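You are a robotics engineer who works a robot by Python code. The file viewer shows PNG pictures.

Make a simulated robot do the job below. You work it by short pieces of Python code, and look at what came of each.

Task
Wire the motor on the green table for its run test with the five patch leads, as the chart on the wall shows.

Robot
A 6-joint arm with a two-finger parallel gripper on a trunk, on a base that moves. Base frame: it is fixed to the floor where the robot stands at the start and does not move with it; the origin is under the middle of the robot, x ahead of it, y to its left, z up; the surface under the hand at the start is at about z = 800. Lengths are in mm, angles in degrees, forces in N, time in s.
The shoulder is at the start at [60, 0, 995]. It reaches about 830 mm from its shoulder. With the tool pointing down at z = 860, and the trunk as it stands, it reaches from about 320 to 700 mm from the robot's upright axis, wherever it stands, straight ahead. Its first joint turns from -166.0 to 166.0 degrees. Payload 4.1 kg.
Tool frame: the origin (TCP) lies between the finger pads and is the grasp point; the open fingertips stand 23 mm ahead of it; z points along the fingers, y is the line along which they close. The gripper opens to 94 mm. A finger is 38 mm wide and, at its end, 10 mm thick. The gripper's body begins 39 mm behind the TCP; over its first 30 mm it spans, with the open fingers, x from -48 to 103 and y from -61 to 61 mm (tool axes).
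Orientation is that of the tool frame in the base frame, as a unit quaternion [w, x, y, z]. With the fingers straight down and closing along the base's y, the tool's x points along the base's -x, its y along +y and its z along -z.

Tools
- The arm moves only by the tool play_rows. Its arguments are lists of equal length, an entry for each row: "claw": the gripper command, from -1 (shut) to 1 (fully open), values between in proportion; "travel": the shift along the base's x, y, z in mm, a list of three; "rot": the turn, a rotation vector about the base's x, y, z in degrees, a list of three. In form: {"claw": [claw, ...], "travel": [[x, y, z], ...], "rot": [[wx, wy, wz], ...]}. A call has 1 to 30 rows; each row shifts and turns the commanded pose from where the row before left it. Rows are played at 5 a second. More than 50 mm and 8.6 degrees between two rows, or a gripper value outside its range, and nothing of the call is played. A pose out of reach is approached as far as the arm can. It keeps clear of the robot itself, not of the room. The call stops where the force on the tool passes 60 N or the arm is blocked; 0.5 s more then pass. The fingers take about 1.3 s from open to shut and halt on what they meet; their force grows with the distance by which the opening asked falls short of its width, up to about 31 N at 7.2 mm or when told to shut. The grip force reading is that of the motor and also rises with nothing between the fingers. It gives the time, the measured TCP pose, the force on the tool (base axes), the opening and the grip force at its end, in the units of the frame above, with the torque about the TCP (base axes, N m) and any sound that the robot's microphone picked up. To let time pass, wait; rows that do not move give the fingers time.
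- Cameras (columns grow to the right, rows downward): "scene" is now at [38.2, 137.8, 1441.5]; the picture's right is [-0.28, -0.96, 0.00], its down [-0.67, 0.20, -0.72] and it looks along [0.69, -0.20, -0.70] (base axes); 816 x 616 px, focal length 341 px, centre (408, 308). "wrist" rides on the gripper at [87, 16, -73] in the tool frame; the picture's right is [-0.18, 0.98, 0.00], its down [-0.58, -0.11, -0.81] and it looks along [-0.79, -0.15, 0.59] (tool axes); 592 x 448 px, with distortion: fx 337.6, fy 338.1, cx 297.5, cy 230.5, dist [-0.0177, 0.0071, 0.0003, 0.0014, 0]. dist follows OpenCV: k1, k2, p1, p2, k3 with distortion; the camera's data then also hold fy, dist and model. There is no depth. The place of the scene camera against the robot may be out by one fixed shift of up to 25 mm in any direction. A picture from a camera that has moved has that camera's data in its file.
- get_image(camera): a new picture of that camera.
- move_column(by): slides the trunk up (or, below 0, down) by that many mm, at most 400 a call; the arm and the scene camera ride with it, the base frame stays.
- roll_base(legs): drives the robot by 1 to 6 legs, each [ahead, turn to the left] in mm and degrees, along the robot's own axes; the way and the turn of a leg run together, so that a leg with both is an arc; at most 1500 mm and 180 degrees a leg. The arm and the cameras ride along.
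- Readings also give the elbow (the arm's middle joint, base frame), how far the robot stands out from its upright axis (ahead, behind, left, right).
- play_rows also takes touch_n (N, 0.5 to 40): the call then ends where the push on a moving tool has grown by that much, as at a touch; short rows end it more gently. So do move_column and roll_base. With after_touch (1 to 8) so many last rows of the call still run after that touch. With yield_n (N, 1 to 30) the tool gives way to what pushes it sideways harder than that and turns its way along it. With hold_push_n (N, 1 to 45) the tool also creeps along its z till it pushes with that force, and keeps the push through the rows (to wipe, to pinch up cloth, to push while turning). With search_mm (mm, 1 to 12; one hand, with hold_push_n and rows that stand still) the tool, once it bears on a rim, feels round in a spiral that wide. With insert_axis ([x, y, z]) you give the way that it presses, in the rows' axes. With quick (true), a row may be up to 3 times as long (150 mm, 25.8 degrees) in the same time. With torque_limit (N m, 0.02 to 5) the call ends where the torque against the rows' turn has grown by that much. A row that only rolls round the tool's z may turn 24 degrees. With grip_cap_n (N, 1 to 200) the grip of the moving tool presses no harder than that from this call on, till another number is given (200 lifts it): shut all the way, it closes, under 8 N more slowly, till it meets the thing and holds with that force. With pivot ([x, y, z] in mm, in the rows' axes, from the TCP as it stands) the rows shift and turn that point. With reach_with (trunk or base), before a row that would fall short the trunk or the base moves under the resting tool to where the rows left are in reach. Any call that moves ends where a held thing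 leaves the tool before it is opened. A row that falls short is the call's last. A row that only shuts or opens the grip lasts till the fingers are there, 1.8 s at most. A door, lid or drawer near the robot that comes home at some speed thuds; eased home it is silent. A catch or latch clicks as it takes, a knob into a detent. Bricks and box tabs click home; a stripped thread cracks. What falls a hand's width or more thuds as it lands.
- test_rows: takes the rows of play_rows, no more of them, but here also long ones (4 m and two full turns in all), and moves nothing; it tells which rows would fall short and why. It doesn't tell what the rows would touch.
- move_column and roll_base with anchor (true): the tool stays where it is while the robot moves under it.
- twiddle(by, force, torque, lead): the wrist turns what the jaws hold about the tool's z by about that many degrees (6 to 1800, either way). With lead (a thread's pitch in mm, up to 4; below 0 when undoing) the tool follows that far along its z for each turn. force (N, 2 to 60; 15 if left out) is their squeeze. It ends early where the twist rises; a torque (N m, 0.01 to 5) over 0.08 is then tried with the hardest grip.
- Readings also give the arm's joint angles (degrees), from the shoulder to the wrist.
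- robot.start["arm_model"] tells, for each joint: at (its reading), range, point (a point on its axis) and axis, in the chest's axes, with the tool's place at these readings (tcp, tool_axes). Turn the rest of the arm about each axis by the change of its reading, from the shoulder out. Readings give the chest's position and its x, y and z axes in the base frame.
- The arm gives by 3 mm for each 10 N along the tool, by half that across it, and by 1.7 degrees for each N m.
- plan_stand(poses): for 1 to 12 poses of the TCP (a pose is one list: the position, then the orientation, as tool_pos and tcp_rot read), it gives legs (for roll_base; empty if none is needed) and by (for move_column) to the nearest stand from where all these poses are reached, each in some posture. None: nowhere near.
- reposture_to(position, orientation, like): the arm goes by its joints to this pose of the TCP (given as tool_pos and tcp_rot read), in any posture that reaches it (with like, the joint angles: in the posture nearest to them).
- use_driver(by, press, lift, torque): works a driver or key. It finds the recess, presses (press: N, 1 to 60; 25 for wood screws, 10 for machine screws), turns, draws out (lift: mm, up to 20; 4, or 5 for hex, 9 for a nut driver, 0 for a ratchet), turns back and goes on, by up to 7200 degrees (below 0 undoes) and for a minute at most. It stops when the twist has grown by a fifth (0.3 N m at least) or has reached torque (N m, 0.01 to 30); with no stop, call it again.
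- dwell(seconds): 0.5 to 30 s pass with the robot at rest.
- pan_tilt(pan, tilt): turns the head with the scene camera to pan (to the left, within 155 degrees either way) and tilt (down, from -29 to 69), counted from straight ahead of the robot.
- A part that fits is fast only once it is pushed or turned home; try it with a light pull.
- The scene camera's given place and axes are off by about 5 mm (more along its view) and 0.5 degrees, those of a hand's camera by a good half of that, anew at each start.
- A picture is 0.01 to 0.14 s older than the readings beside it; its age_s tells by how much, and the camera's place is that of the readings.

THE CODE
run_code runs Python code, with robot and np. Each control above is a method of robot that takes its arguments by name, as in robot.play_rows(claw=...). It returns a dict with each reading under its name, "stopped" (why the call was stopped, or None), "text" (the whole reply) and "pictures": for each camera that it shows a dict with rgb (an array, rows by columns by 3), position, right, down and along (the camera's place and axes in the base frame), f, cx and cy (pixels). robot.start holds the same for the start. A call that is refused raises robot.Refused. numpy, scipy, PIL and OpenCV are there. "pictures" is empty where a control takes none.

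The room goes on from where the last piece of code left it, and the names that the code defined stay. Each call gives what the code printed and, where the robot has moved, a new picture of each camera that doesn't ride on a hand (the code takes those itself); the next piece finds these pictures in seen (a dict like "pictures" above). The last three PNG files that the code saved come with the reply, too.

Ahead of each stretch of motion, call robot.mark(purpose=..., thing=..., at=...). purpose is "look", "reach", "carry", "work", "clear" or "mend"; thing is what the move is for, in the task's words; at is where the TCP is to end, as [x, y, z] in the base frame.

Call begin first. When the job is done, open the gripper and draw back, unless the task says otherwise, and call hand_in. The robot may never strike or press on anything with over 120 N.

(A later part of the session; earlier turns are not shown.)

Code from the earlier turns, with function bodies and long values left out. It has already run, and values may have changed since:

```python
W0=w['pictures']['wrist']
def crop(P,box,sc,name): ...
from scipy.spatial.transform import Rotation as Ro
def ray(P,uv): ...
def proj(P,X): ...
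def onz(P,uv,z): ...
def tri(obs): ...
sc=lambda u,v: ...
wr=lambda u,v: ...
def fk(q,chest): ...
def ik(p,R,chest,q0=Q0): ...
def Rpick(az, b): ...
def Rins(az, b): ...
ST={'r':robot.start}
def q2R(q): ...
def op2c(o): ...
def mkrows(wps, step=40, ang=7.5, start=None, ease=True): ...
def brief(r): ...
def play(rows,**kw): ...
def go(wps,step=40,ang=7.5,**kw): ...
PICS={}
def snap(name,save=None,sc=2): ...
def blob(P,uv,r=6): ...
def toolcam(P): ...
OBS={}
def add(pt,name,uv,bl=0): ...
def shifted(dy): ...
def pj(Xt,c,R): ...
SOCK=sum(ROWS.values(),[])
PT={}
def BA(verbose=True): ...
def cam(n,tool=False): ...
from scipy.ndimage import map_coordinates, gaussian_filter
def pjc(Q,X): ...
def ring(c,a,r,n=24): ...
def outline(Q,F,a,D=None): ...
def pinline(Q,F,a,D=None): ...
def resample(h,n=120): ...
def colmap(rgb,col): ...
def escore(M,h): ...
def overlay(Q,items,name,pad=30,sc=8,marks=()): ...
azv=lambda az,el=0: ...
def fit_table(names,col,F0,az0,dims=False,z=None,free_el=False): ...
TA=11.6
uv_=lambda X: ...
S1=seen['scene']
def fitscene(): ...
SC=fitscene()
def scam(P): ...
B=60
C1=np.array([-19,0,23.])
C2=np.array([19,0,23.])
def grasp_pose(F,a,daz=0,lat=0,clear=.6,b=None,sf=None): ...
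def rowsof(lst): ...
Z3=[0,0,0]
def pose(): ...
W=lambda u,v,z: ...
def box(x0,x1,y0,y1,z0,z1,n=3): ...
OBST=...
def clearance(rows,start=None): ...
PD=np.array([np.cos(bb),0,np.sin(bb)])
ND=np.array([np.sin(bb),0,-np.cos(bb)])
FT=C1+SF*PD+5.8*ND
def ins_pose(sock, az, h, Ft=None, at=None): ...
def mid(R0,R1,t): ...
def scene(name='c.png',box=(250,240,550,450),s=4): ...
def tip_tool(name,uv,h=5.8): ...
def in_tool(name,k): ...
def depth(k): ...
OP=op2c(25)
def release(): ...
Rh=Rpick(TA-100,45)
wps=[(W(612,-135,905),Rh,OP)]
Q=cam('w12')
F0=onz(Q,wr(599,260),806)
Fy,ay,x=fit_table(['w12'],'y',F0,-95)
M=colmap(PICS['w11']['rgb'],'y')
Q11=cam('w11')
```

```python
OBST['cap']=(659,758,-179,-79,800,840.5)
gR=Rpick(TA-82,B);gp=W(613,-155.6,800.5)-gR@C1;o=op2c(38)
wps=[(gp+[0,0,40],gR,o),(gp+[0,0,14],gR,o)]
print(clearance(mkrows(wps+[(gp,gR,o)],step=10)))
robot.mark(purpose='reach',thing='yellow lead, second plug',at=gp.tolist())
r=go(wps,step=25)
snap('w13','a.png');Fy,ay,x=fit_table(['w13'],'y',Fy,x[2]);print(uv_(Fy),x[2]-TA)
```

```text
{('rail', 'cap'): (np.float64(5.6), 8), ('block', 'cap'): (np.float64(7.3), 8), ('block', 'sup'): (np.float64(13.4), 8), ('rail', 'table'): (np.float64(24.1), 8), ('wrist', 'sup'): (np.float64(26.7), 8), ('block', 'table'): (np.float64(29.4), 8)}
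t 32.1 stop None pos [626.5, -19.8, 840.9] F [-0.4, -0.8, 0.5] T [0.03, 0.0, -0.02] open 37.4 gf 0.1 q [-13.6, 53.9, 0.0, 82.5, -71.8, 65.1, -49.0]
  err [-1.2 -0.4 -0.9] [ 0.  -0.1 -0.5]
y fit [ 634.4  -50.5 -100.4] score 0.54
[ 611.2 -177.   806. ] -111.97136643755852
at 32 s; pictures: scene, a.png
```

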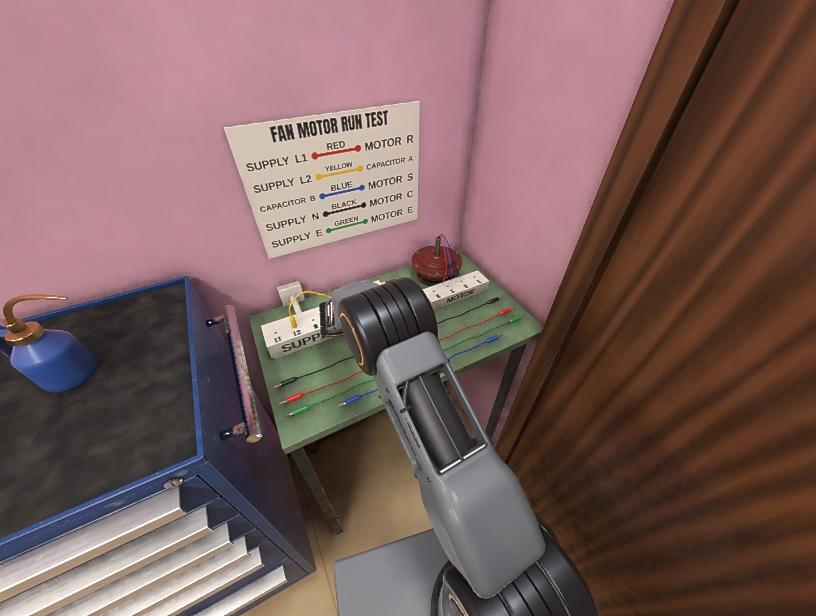

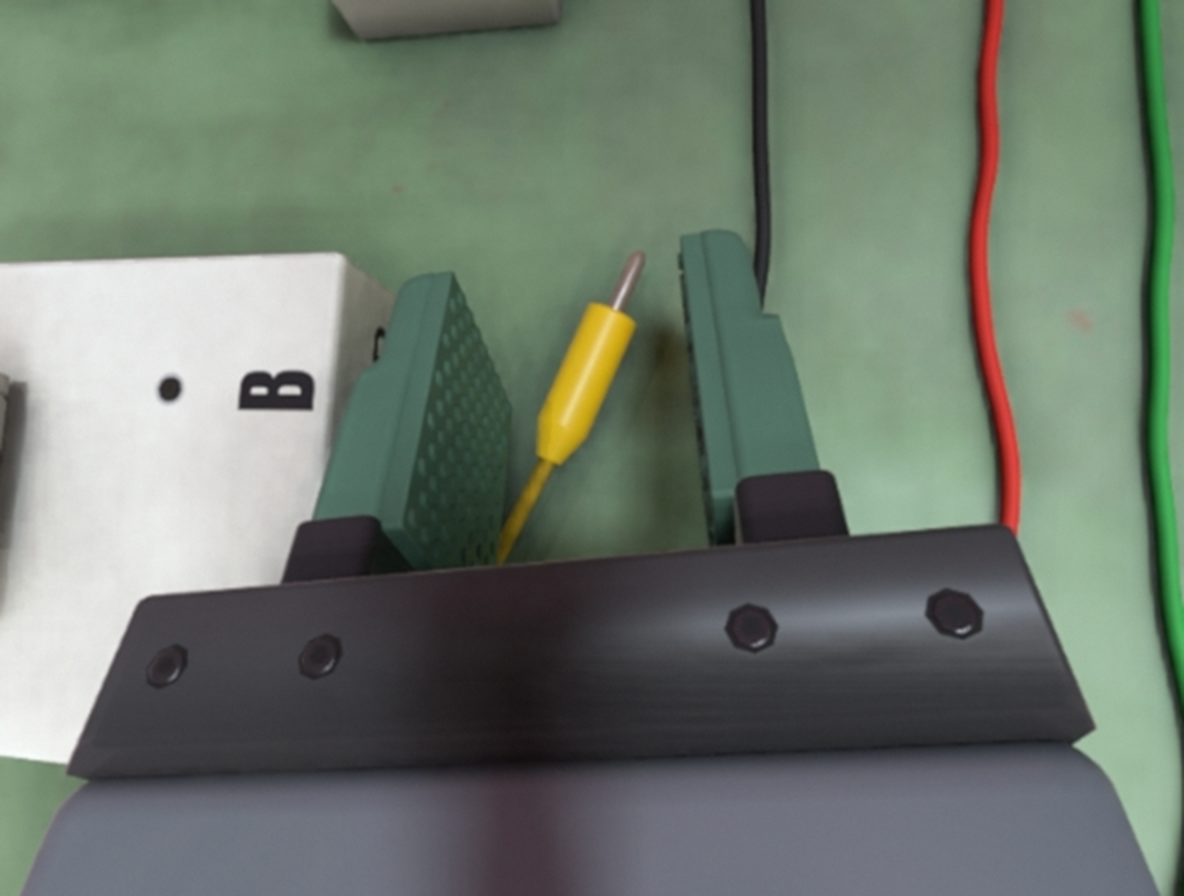

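```python
add('B','w13',(170,388),10);BA(0)
def descend(name,gp,gR,o):
    P=PICS[name];st=(P.get('vp',P['tp']),P.get('vR',P['tR']))
    rows=mkrows([(gp+[0,0,2.5],gR,o)],step=4,start=st,ease=False)
    for dz in(-1.5,-1,0,0): rows['claw'].append(o);rows['travel'].append([0,0,dz]);rows['rot'].append([0,0,0])
    r=play(rows,touch_n=4);p,R=pose();print('C1',uv_(p+R@C1),r.get('mean force'));return r
r=descend('w13',gp,gR,o)
if not r['stopped'] and r['mean force'][2]<2.5:
    r=play(rowsof([(op2c(x),Z3) for x in(31,24,18,12)]+[(-1,Z3),(-1,Z3)]))
snap('w14');crop(PICS['w14'],(150,80,450,320),4,'a.png');overlay(cam('w14',True),[(FT,PD)],'b.png')
```

```text
t 33.7 stop None pos [629.0, -18.9, 828.8] F [0.4, -0.2, -1.5] T [0.01, -0.01, -0.01] open 37.4 gf 0.0 q [-13.7, 55.7, 0.0, 81.9, -72.7, 64.9, -48.1]
C1 [ 613.4 -155.4  801.1] [-0.1, 0.2, -0.41]
t 36.4 stop None pos [628.9, -19.0, 828.9] F [-0.7, 0.1, 0.2] T [0.02, -0.01, -0.02] open 10.5 gf 28.4 q [-13.7, 55.6, 0.0, 81.8, -72.5, 64.9, -48.4]
at 36 s; pictures: scene, a.png, b.png
```

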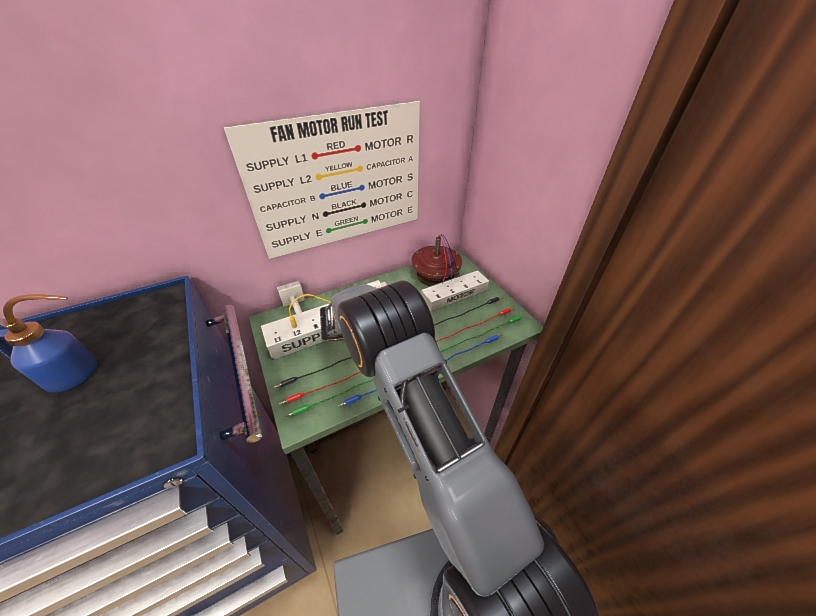

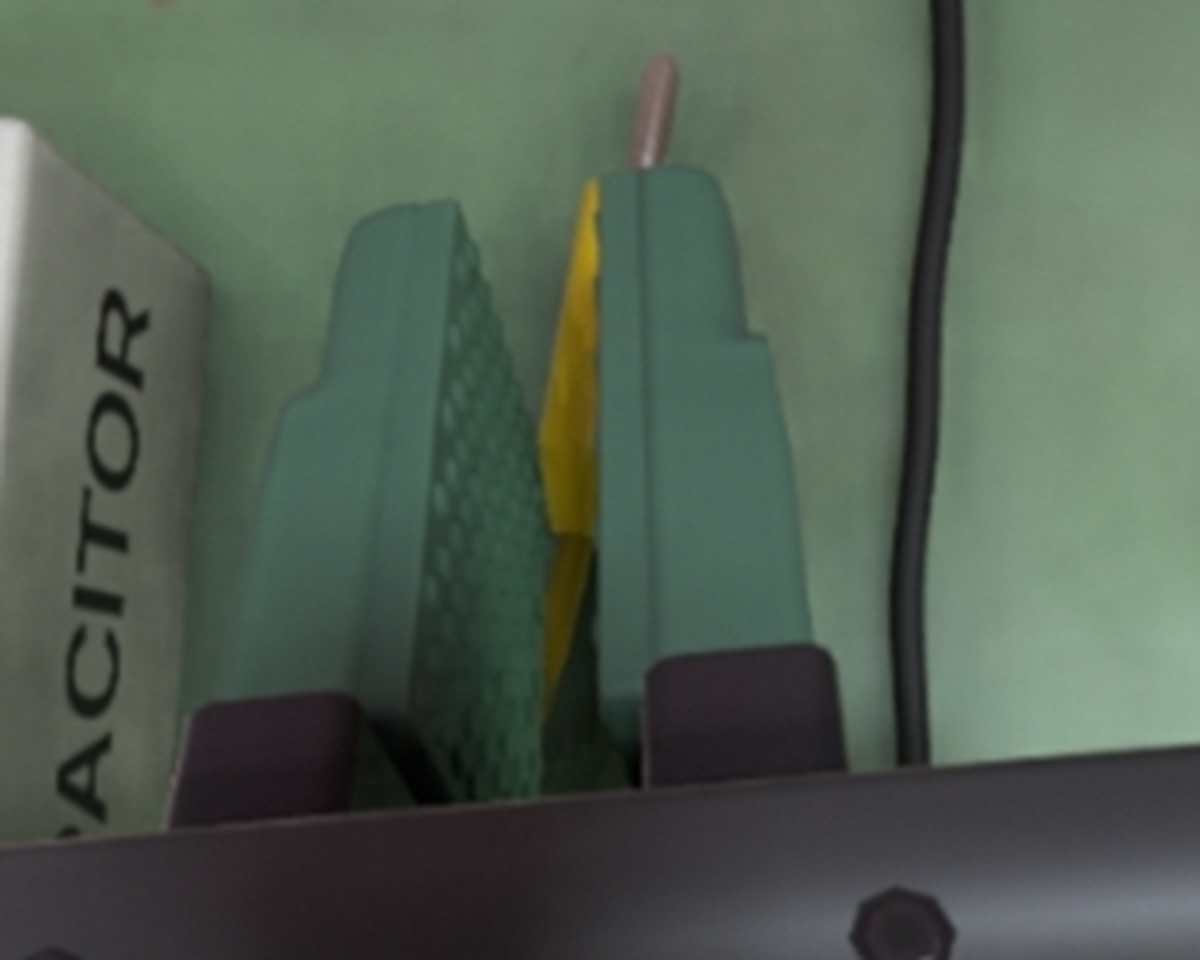

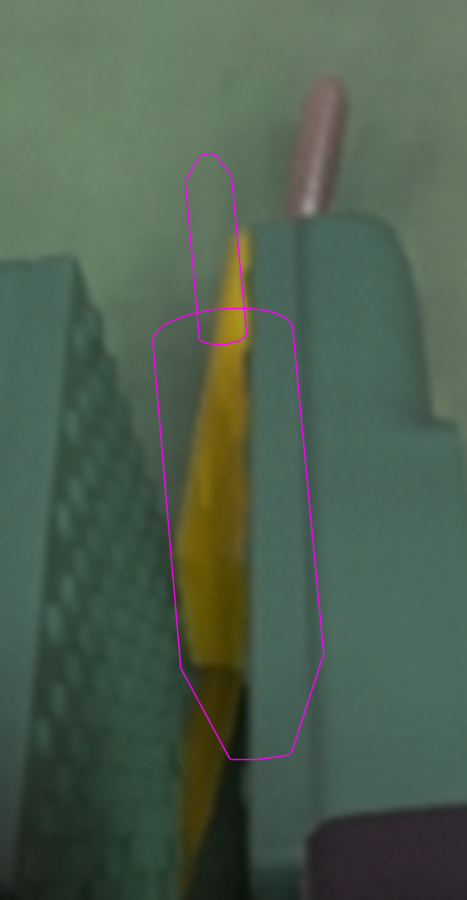

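```python
robot.mark(purpose='mend',thing='yellow lead, second plug: grip the barrel square',at=pose()[0].tolist())
r=play(rowsof([(op2c(24),Z3),(op2c(24),Z3)]))
snap('w15');crop(PICS['w15'],(150,60,450,320),4,'a.png')
Q=cam('w15');Fy,ay,x=fit_table(['w15'],'y',W(611,-184,806),TA-95);print(uv_(Fy),x[2]-TA);overlay(Q,[(Fy,ay)],'b.png')
p,R=pose();print('C1',uv_(p+R@C1))
```

```text
t 37.4 stop None pos [628.8, -19.0, 828.9] F [-0.4, -0.7, -0.2] T [-0.01, 0.0, -0.02] open 24.7 gf 0.1 q [-13.6, 55.4, 0.0, 82.0, -72.4, 64.5, -48.3]
y fit [ 627.5  -59.3 -101.6] score 0.33
[ 602.7 -184.3  806. ] -113.15312830318942
C1 [ 613.5 -155.4  801.6]
at 37 s; pictures: scene, a.png, b.png
```

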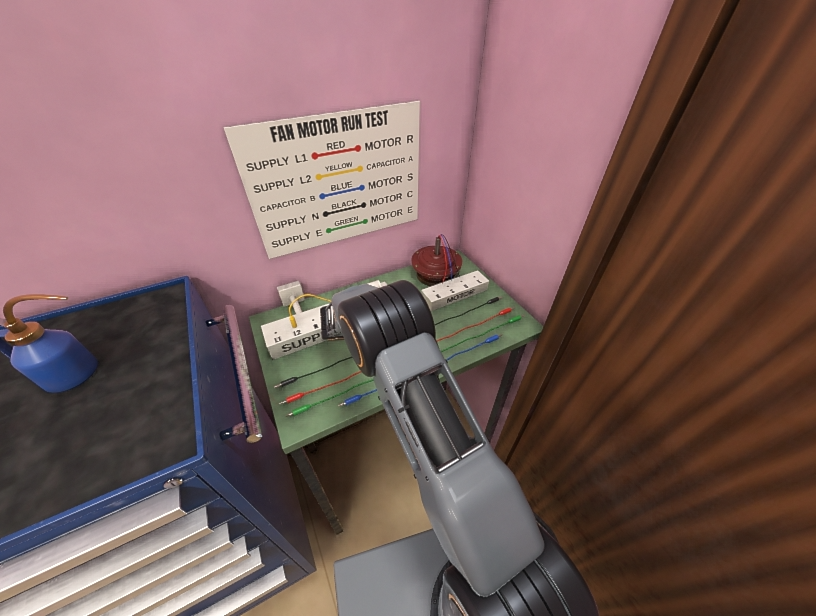

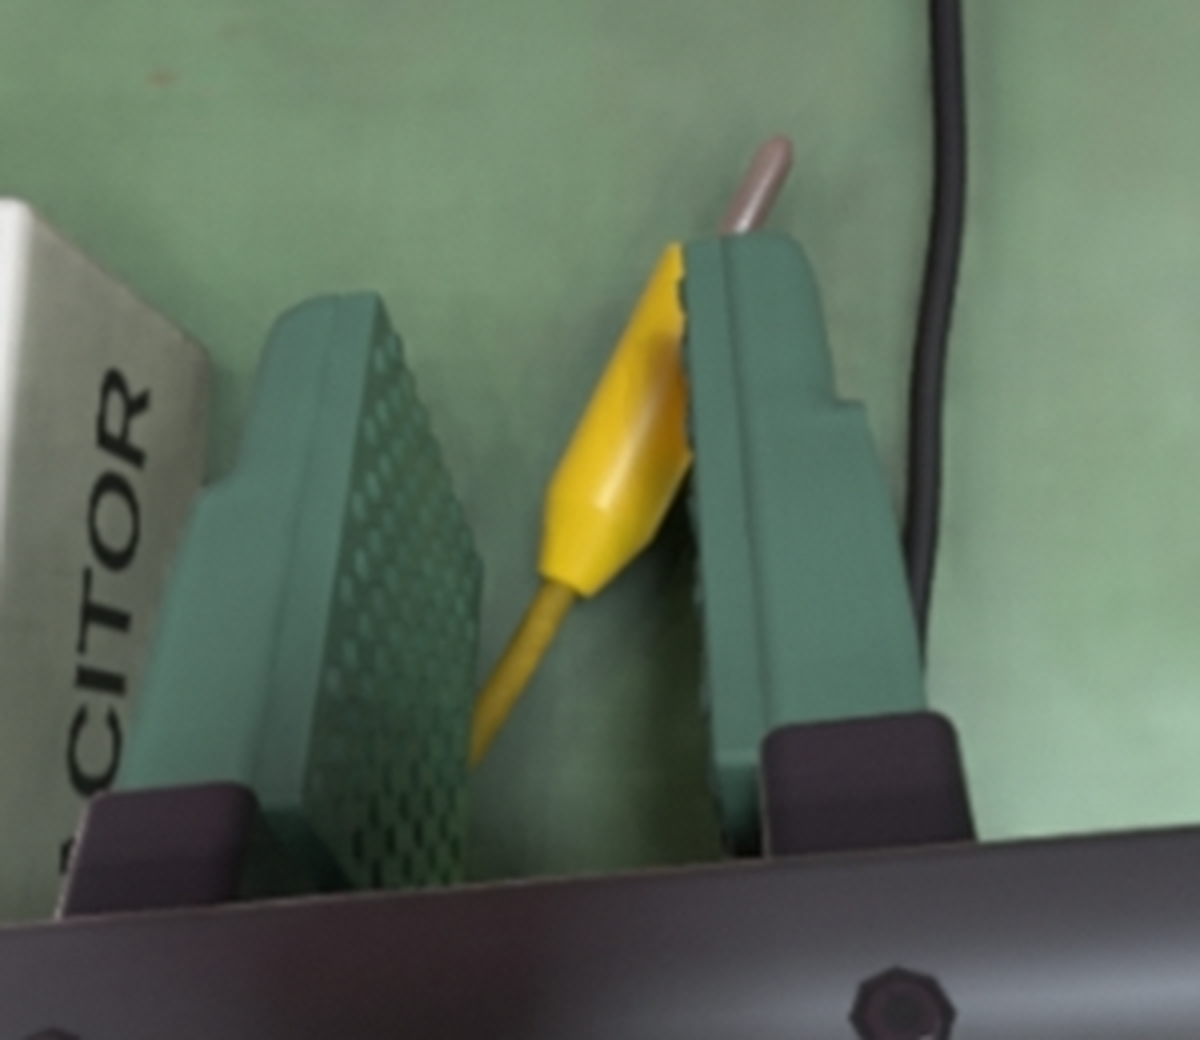

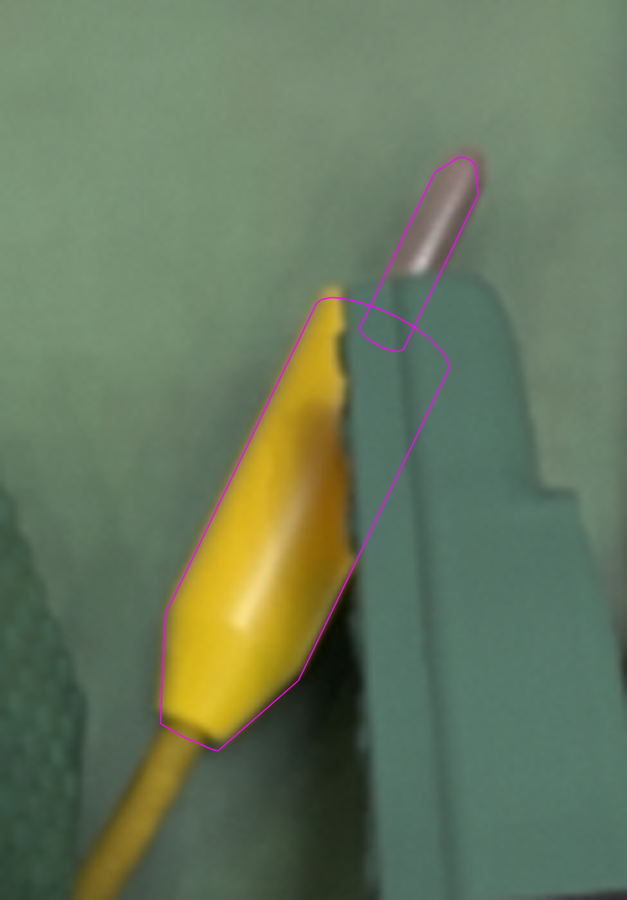

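```python
gR=Rpick(TA-85.5,B);gp=W(610.3,-166.2,800.7)-gR@C1;o=op2c(24)
rows=mkrows([(gp,gR,o)],step=4,ease=False);print(clearance(rows))
r=play(rows,touch_n=4)
if not r['stopped']: r=play(rowsof([(o,Z3),(-1,Z3),(-1,Z3),(-1,Z3)]))
p,R=pose();print('C1',uv_(p+R@C1))
snap('w16');crop(PICS['w16'],(150,80,450,320),4,'a.png');overlay(cam('w16',True),[(FT,PD)],'b.png')
```

```text
{('rail', 'table'): (np.float64(24.3), 2), ('rail', 'cap'): (np.float64(4.8), 2), ('block', 'sup'): (np.float64(14.8), 0), ('block', 'cap'): (np.float64(5.0), 2), ('wrist', 'sup'): (np.float64(26.6), 0), ('block', 'table'): (np.float64(29.6), 2)}
t 38.4 stop None pos [627.1, -31.6, 828.3] F [0.3, -0.1, -0.1] T [0.0, 0.02, 0.03] open 24.7 gf 0.0 q [-12.4, 56.5, 0.0, 80.2, -71.0, 66.2, -48.6]
t 39.7 stop None pos [627.2, -31.3, 828.5] F [0.7, 0.2, 0.1] T [-0.04, -0.02, 0.0] open 10.6 gf 30.5 q [-12.4, 56.5, 0.0, 80.2, -71.1, 66.2, -48.6]
C1 [ 609.5 -167.7  800.8]
at 40 s; pictures: scene, a.png, b.png
```

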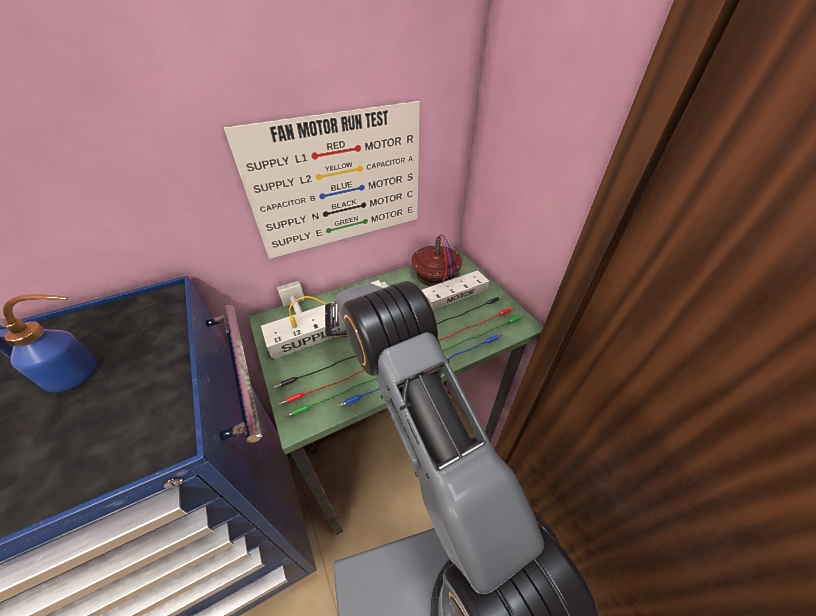

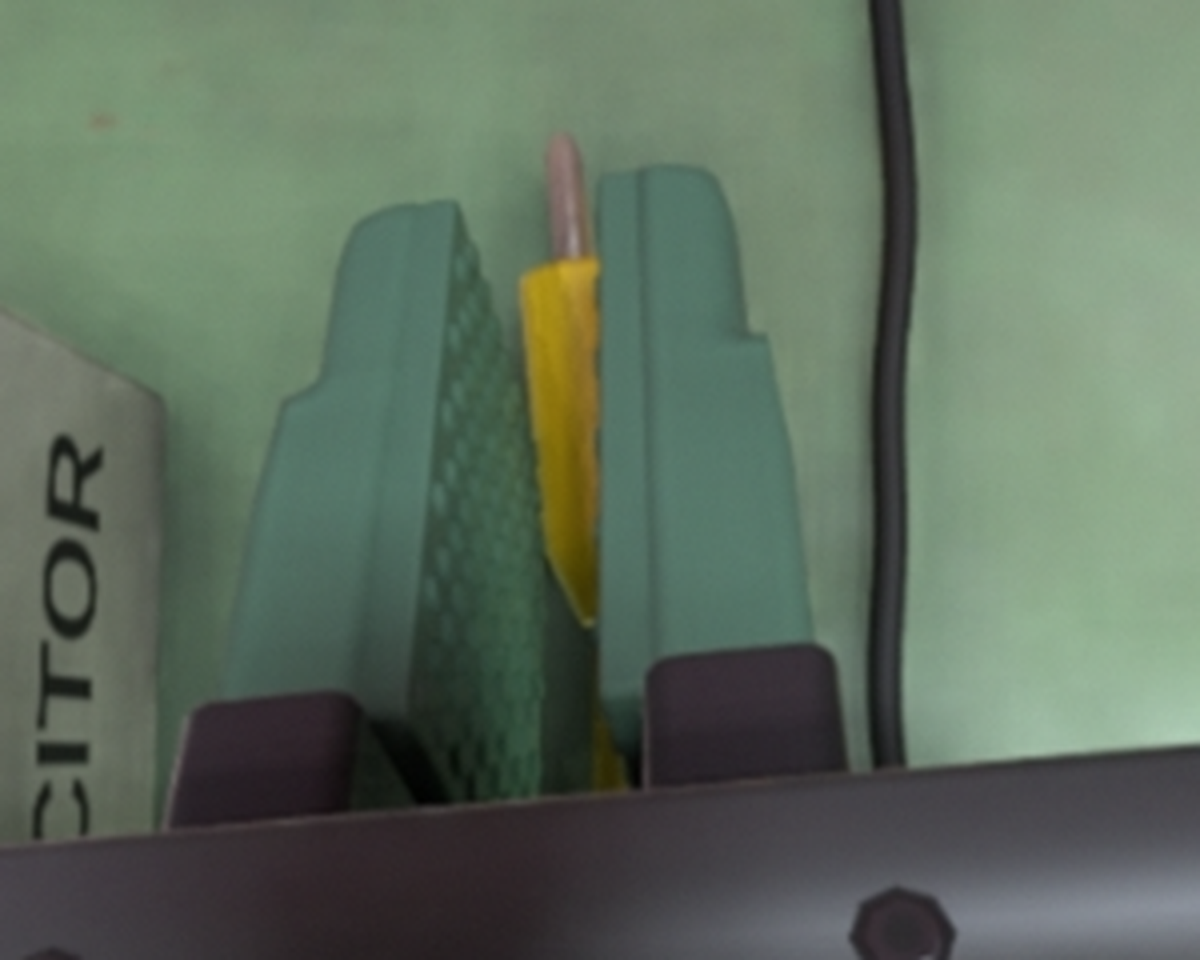

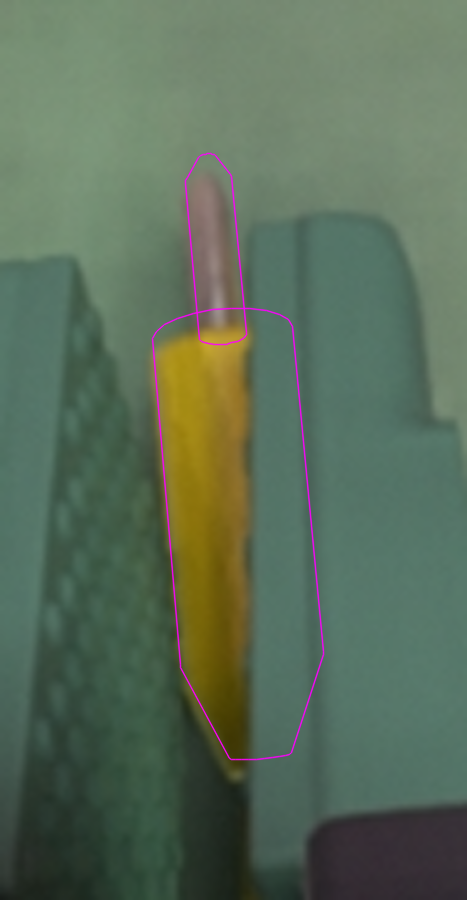

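```python
tt=tip_tool('w16',(150+562/4-.5,80+131/4-.5),5.5)
Ft=tt-16*PD
p,R=pose();hp,hR=ins_pose('A',12,12,Ft)
wps=[(p+W(-5,0,40),R,-1),(W(615,-135,905),mid(R,hR,.5),-1),(hp+W(-22,-3,10),mid(R,hR,.95),-1),(hp,hR,-1)]
rows=mkrows(wps,step=30);print(len(rows['claw']),clearance(rows),robot.test_rows(**rows)['text'])
robot.mark(purpose='carry',thing='yellow lead plug to CAPACITOR A',at=hp.tolist())
r=go(wps,step=30)
snap('w17','a.png');Q=cam('w17');p,R=pose();overlay(Q,[(p+R@Ft,R@PD)],'b.png',marks=[PT['A']]);S=scene()
```

```text
tip s 37.1 y -0.4
19 {('rail', 'cap'): (np.float64(9.1), 0), ('block', 'sup'): (np.float64(28.7), 0), ('block', 'cap'): (np.float64(11.1), 0)} every row is in reach
t 43.9 stop None pos [680.7, 31.4, 897.4] F [-0.3, -0.3, 0.0] T [0.02, 0.01, -0.01] open 10.6 gf 31.6 q [-1.3, 41.2, 0.0, 82.1, 12.1, 27.9, -19.5]
  err [ 1.7  1.1 -1.7] [ 0.5  0.3 -0.3]
at 44 s; pictures: scene, a.png, b.png, c.png
```

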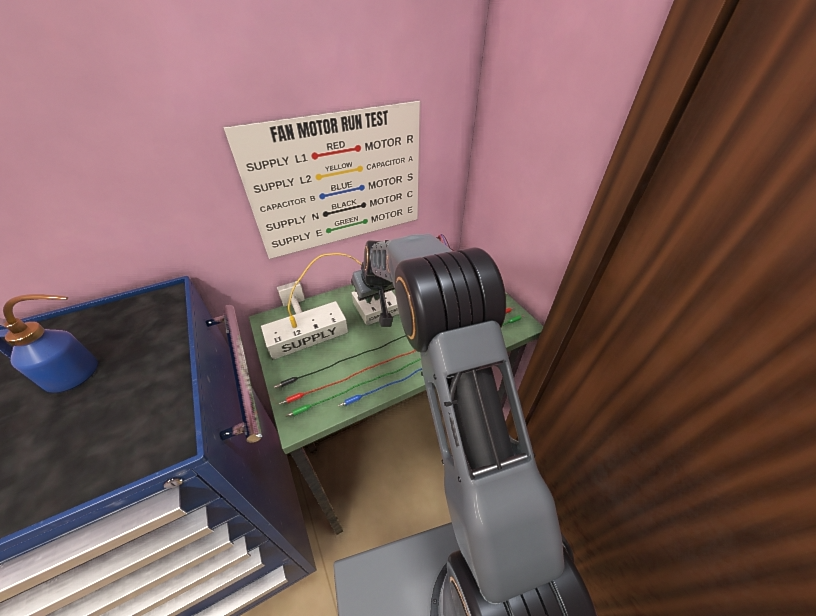

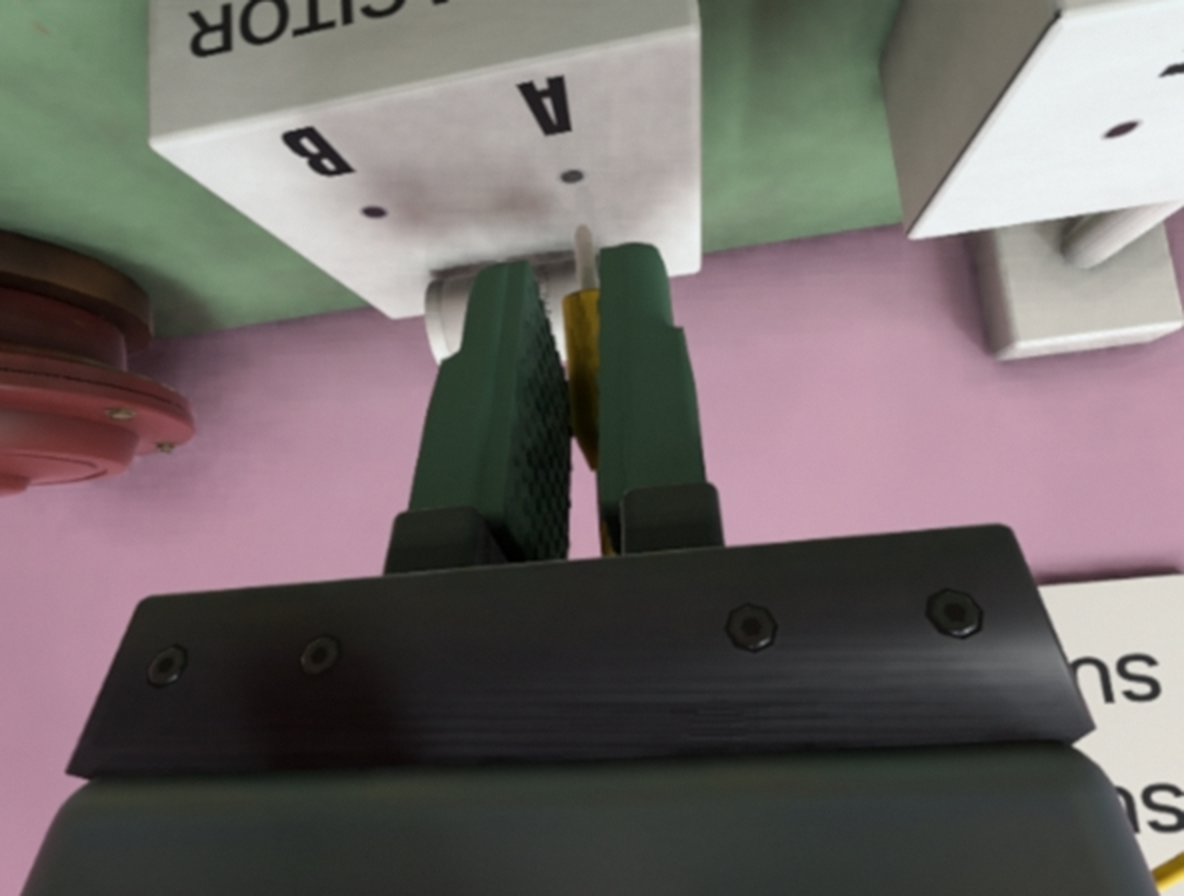

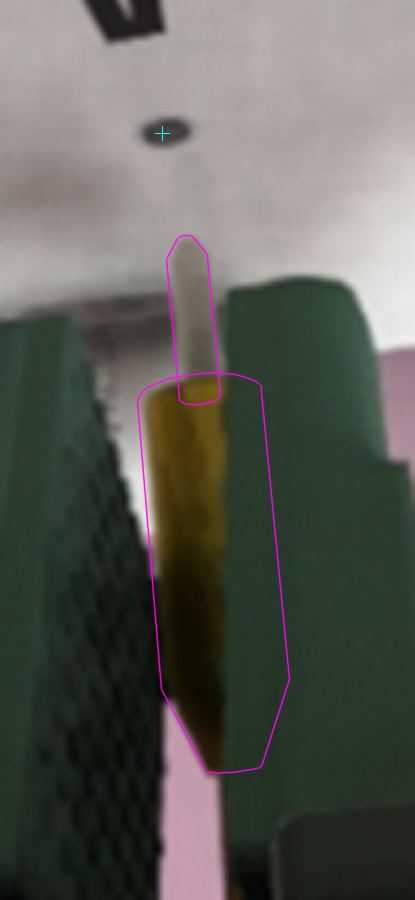

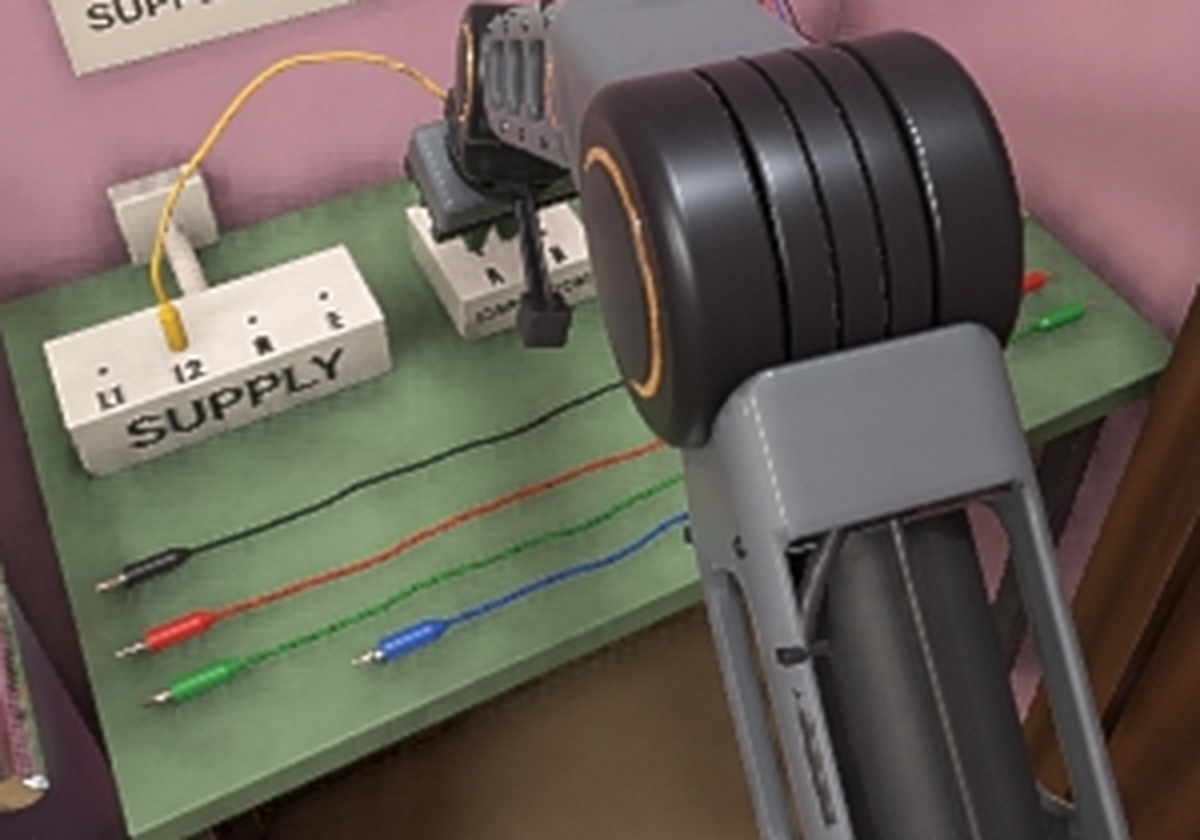

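```python
def locate(name,socks,r=9):
    for k in socks:
        u0=pjc(cam(name),PT[k])[0];u=blob(PICS[name],u0,r);OBS.setdefault(k,{})[name]=u;print(k,np.array(u)-u0,end=' ')
    BA(0);print()
def tip_err(name,k):
    P=PICS[name];return P['vp']+P['vR']@tt-PT[k]
def start_in(name,k,tilt=0.):
    e=tip_err(name,k);print('tip-sock',uv_(e));P=PICS[name]
    robot.mark(purpose='work',thing='press plug into '+NAME[k],at=(P['vp']-e-[0,0,16]).tolist())
    d=-e+[0,0,2.5]
    r=play(rowsof([(-1,d*[.6,.6,.4]),(-1,d*[.4,.4,.35]),(-1,d*[0,0,.25])]+[(-1,[0,0,-1.6])]*6),touch_n=7);print('depth',depth(k));return r
def press(k,n=14,f=16,tilt=0):
    w=np.array(pose()[1][:,1])*tilt/6
    rows=rowsof([(-1,[0,0,-2.0],w if i<6 else Z3) for i in range(n)]+[(-1,Z3)])
    kw=dict(pivot=(pose()[1]@(C1+5.6*ND-2*PD)).tolist()) if tilt else {}
    r=play(rows,touch_n=f,**kw);p,R=pose();print('depth',depth(k),'C2',round((p+R@C2-PT[k])[2],1),'heard',r.get('heard'));return r
NAME=dict(L1='SUPPLY L1',L2='SUPPLY L2',N='SUPPLY N',Es='SUPPLY E',A='CAPACITOR A',B='CAPACITOR B',R='MOTOR R',S='MOTOR S',C='MOTOR C',Em='MOTOR E')
locate('w17',['A','B','Es'],10)
tt=tip_tool('w17',(291.0,112.4),5.5)
p,R=pose();print('tilt test',(Ro.from_rotvec(R[:,1]*2,degrees=True).as_matrix()@R[:,2])[2],R[2,2])
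r=start_in('w17','A')
snap('w18');crop(PICS['w18'],(240,75,345,200),6,'a.png')
```

```text
A [ 0.9 -0.4] B [ 1.6 -0.5] Es [-0.8 -0.2] 
tip s 36.9 y -0.0
tilt test -0.8840992646798246 -0.8672558106897641
tip-sock [ 1.   1.2 10.9]
t 46.3 stop None pos [678.5, 30.5, 881.1] F [-1.0, -0.2, 3.0] T [0.0, -0.04, 0.0] open 10.6 gf 31.1 q [-1.2, 42.3, 0.0, 83.5, 13.1, 24.9, -21.0]
depth [-0.2  0.2 -5.7]
at 46 s; pictures: scene, a.png
```

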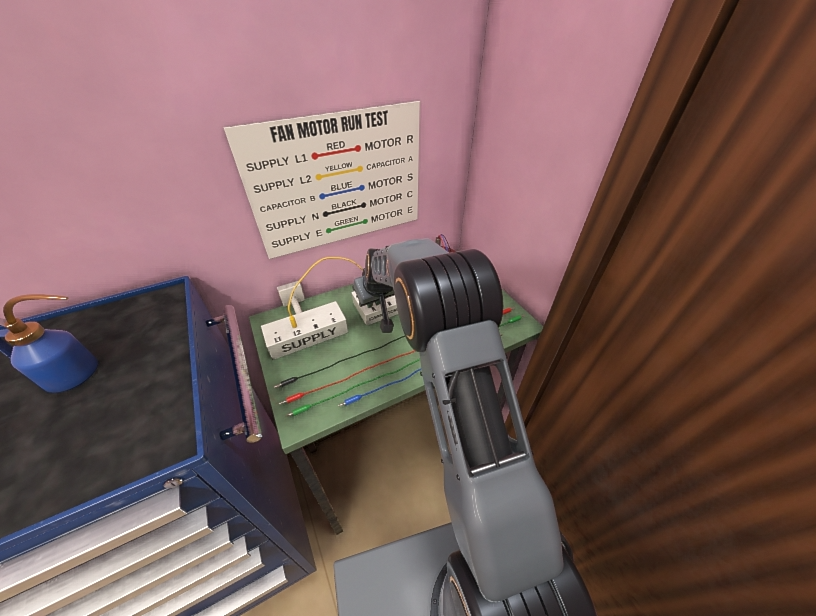

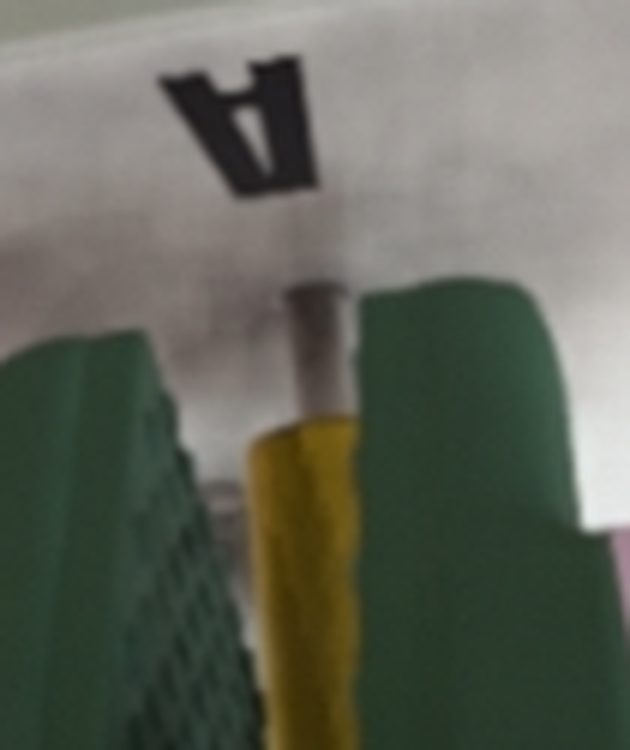

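```python
def pull(k):
    robot.mark(purpose='work',thing='light pull on plug in '+NAME[k],at=pose()[0].tolist())
    f=ST['r']['wrist_force'][2];d=float(np.clip((f+3)*.65,2,6))
    r=play(rowsof([(-1,[0,0,d/2]),(-1,[0,0,d/2]),(-1,Z3),(-1,Z3)]));print('pull depth',depth(k),r.get('mean force'),r.get('heard'));return d
r=press('A',tilt=1.5)
snap('w19');crop(PICS['w19'],(240,75,345,200),6,'a.png')
if r.get('heard')=='snap':
    pull('A');snap('w20');crop(PICS['w20'],(240,75,345,200),6,'b.png')
```

```text
t 49.2 stop stopped in row 12: the force on the tool changed by as much as was asked; the commanded pose now lies on the row's line, as far along as the tool got pos [678.1, 30.8, 871.5] F [0.3, 0.5, 2.4] T [0.05, -0.07, 0.0] open 10.6 gf 30.7 q [-1.4, 43.6, 0.0, 82.8, 11.9, 25.1, -20.0]
depth [ -0.9   0.5 -15.9] C2 2.3 heard snap
t 50.1 stop None pos [678.5, 30.6, 872.0] F [-0.5, 0.6, -4.2] T [-0.05, 0.0, 0.0] open 10.6 gf 31.4 q [-1.3, 43.9, 0.0, 81.9, 11.8, 26.8, -19.7]
pull depth [ -1.7   0.7 -15.9] [0.61, -0.18, -2.98] None
at 50 s; pictures: scene, a.png, b.png
```

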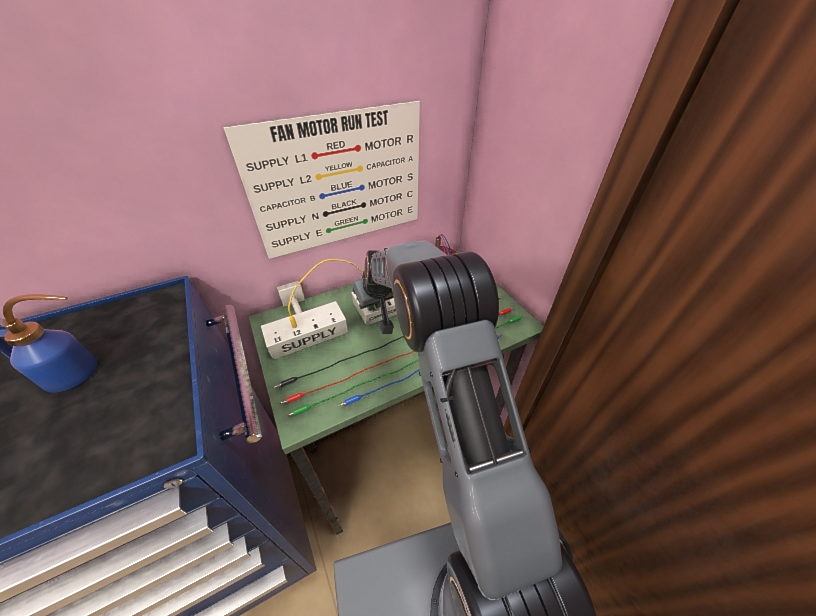

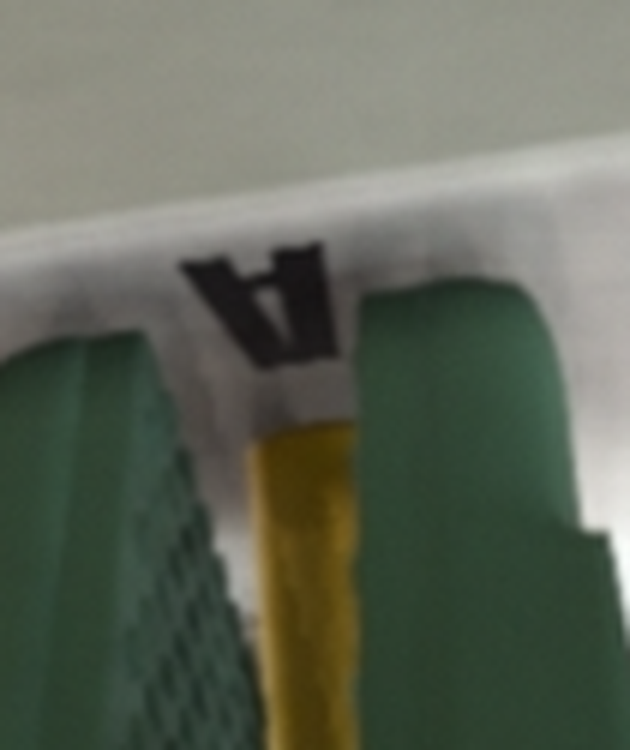

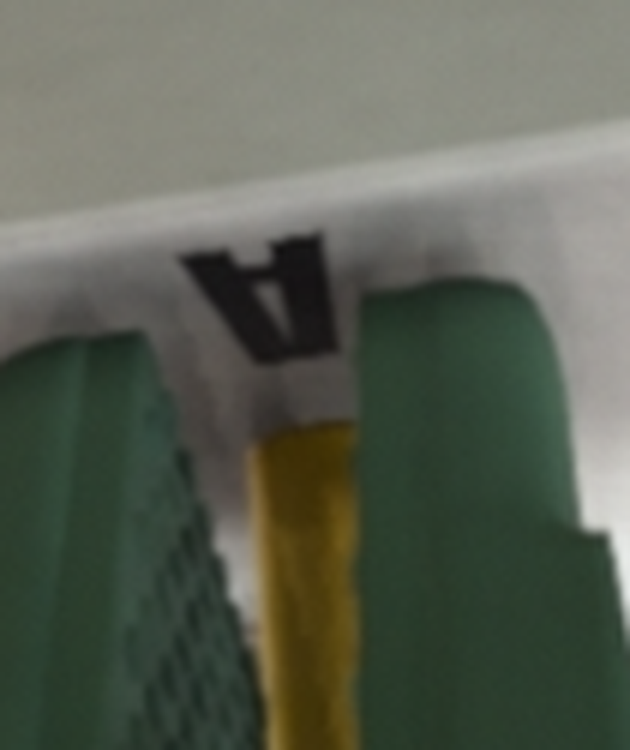

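```python
crop(S1,(440,200,640,520),4,'a.png');crop(W0,(0,0,240,260),4,'b.png')
for uv,z in [((490,467),0),((497,475),0),((510,470),0),((487,452),0),((443,390),0),((482,440),0),((543,326),800),((459,252),800)]: print(uv,uv_(onz(SC,uv,z)))
def vline(Q,uvs):
    return [uv_(ray(Q,uv)[0])[:2] for uv in uvs][0],[np.degrees(np.arctan2(*uv_(ray(Q,uv)[1])[1::-1])) for uv in uvs]
print(vline(SC,[(672,0),(600,195),(545,335),(490,467)]),vline(SC,[(735,0),(640,215),(560,385)]),vline(SC,[(490,0),(470,180),(463,240)]))
print(vline(cam('w0'),[wr(0,328),wr(140,150),wr(238,0)]),vline(cam('w0'),[wr(458,480),wr(440,560)]))
```

```text
(490, 467) [ 411.3 -459.4    0. ]
(497, 475) [ 372.7 -464.9    0. ]
(510, 470) [ 363.5 -524.7    0. ]
(487, 452) [ 467.2 -486.7    0. ]
(443, 390) [ 814.  -483.5    0. ]
(482, 440) [ 519.9 -499.8    0. ]
(543, 326) [ 446.1 -486.7  800. ]
(459, 252) [ 828.4 -482.5  800. ]
(array([ 72.3, 112.4]), [np.float64(-57.73770656381457), np.float64(-58.54804145578062), np.float64(-59.09190852897525), np.float64(-59.33894935210343)]) (array([ 72.3, 112.4]), [np.float64(-63.29665132245381), np.float64(-64.67923694467461), np.float64(-66.26515437074349)]) (array([ 72.3, 112.4]), [np.float64(-37.97004737907813), np.float64(-38.462167960117405), np.float64(-38.65525765152588)])
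(array([ 323.7, -105.9]), [np.float64(-74.50623742427985), np.float64(-74.33161580456628), np.float64(-75.75733463985978)]) (array([ 323.7, -105.9]), [np.float64(-35.95568021281751), np.float64(-36.507171474504005)])
at 50 s; pictures: a.png, b.png
```

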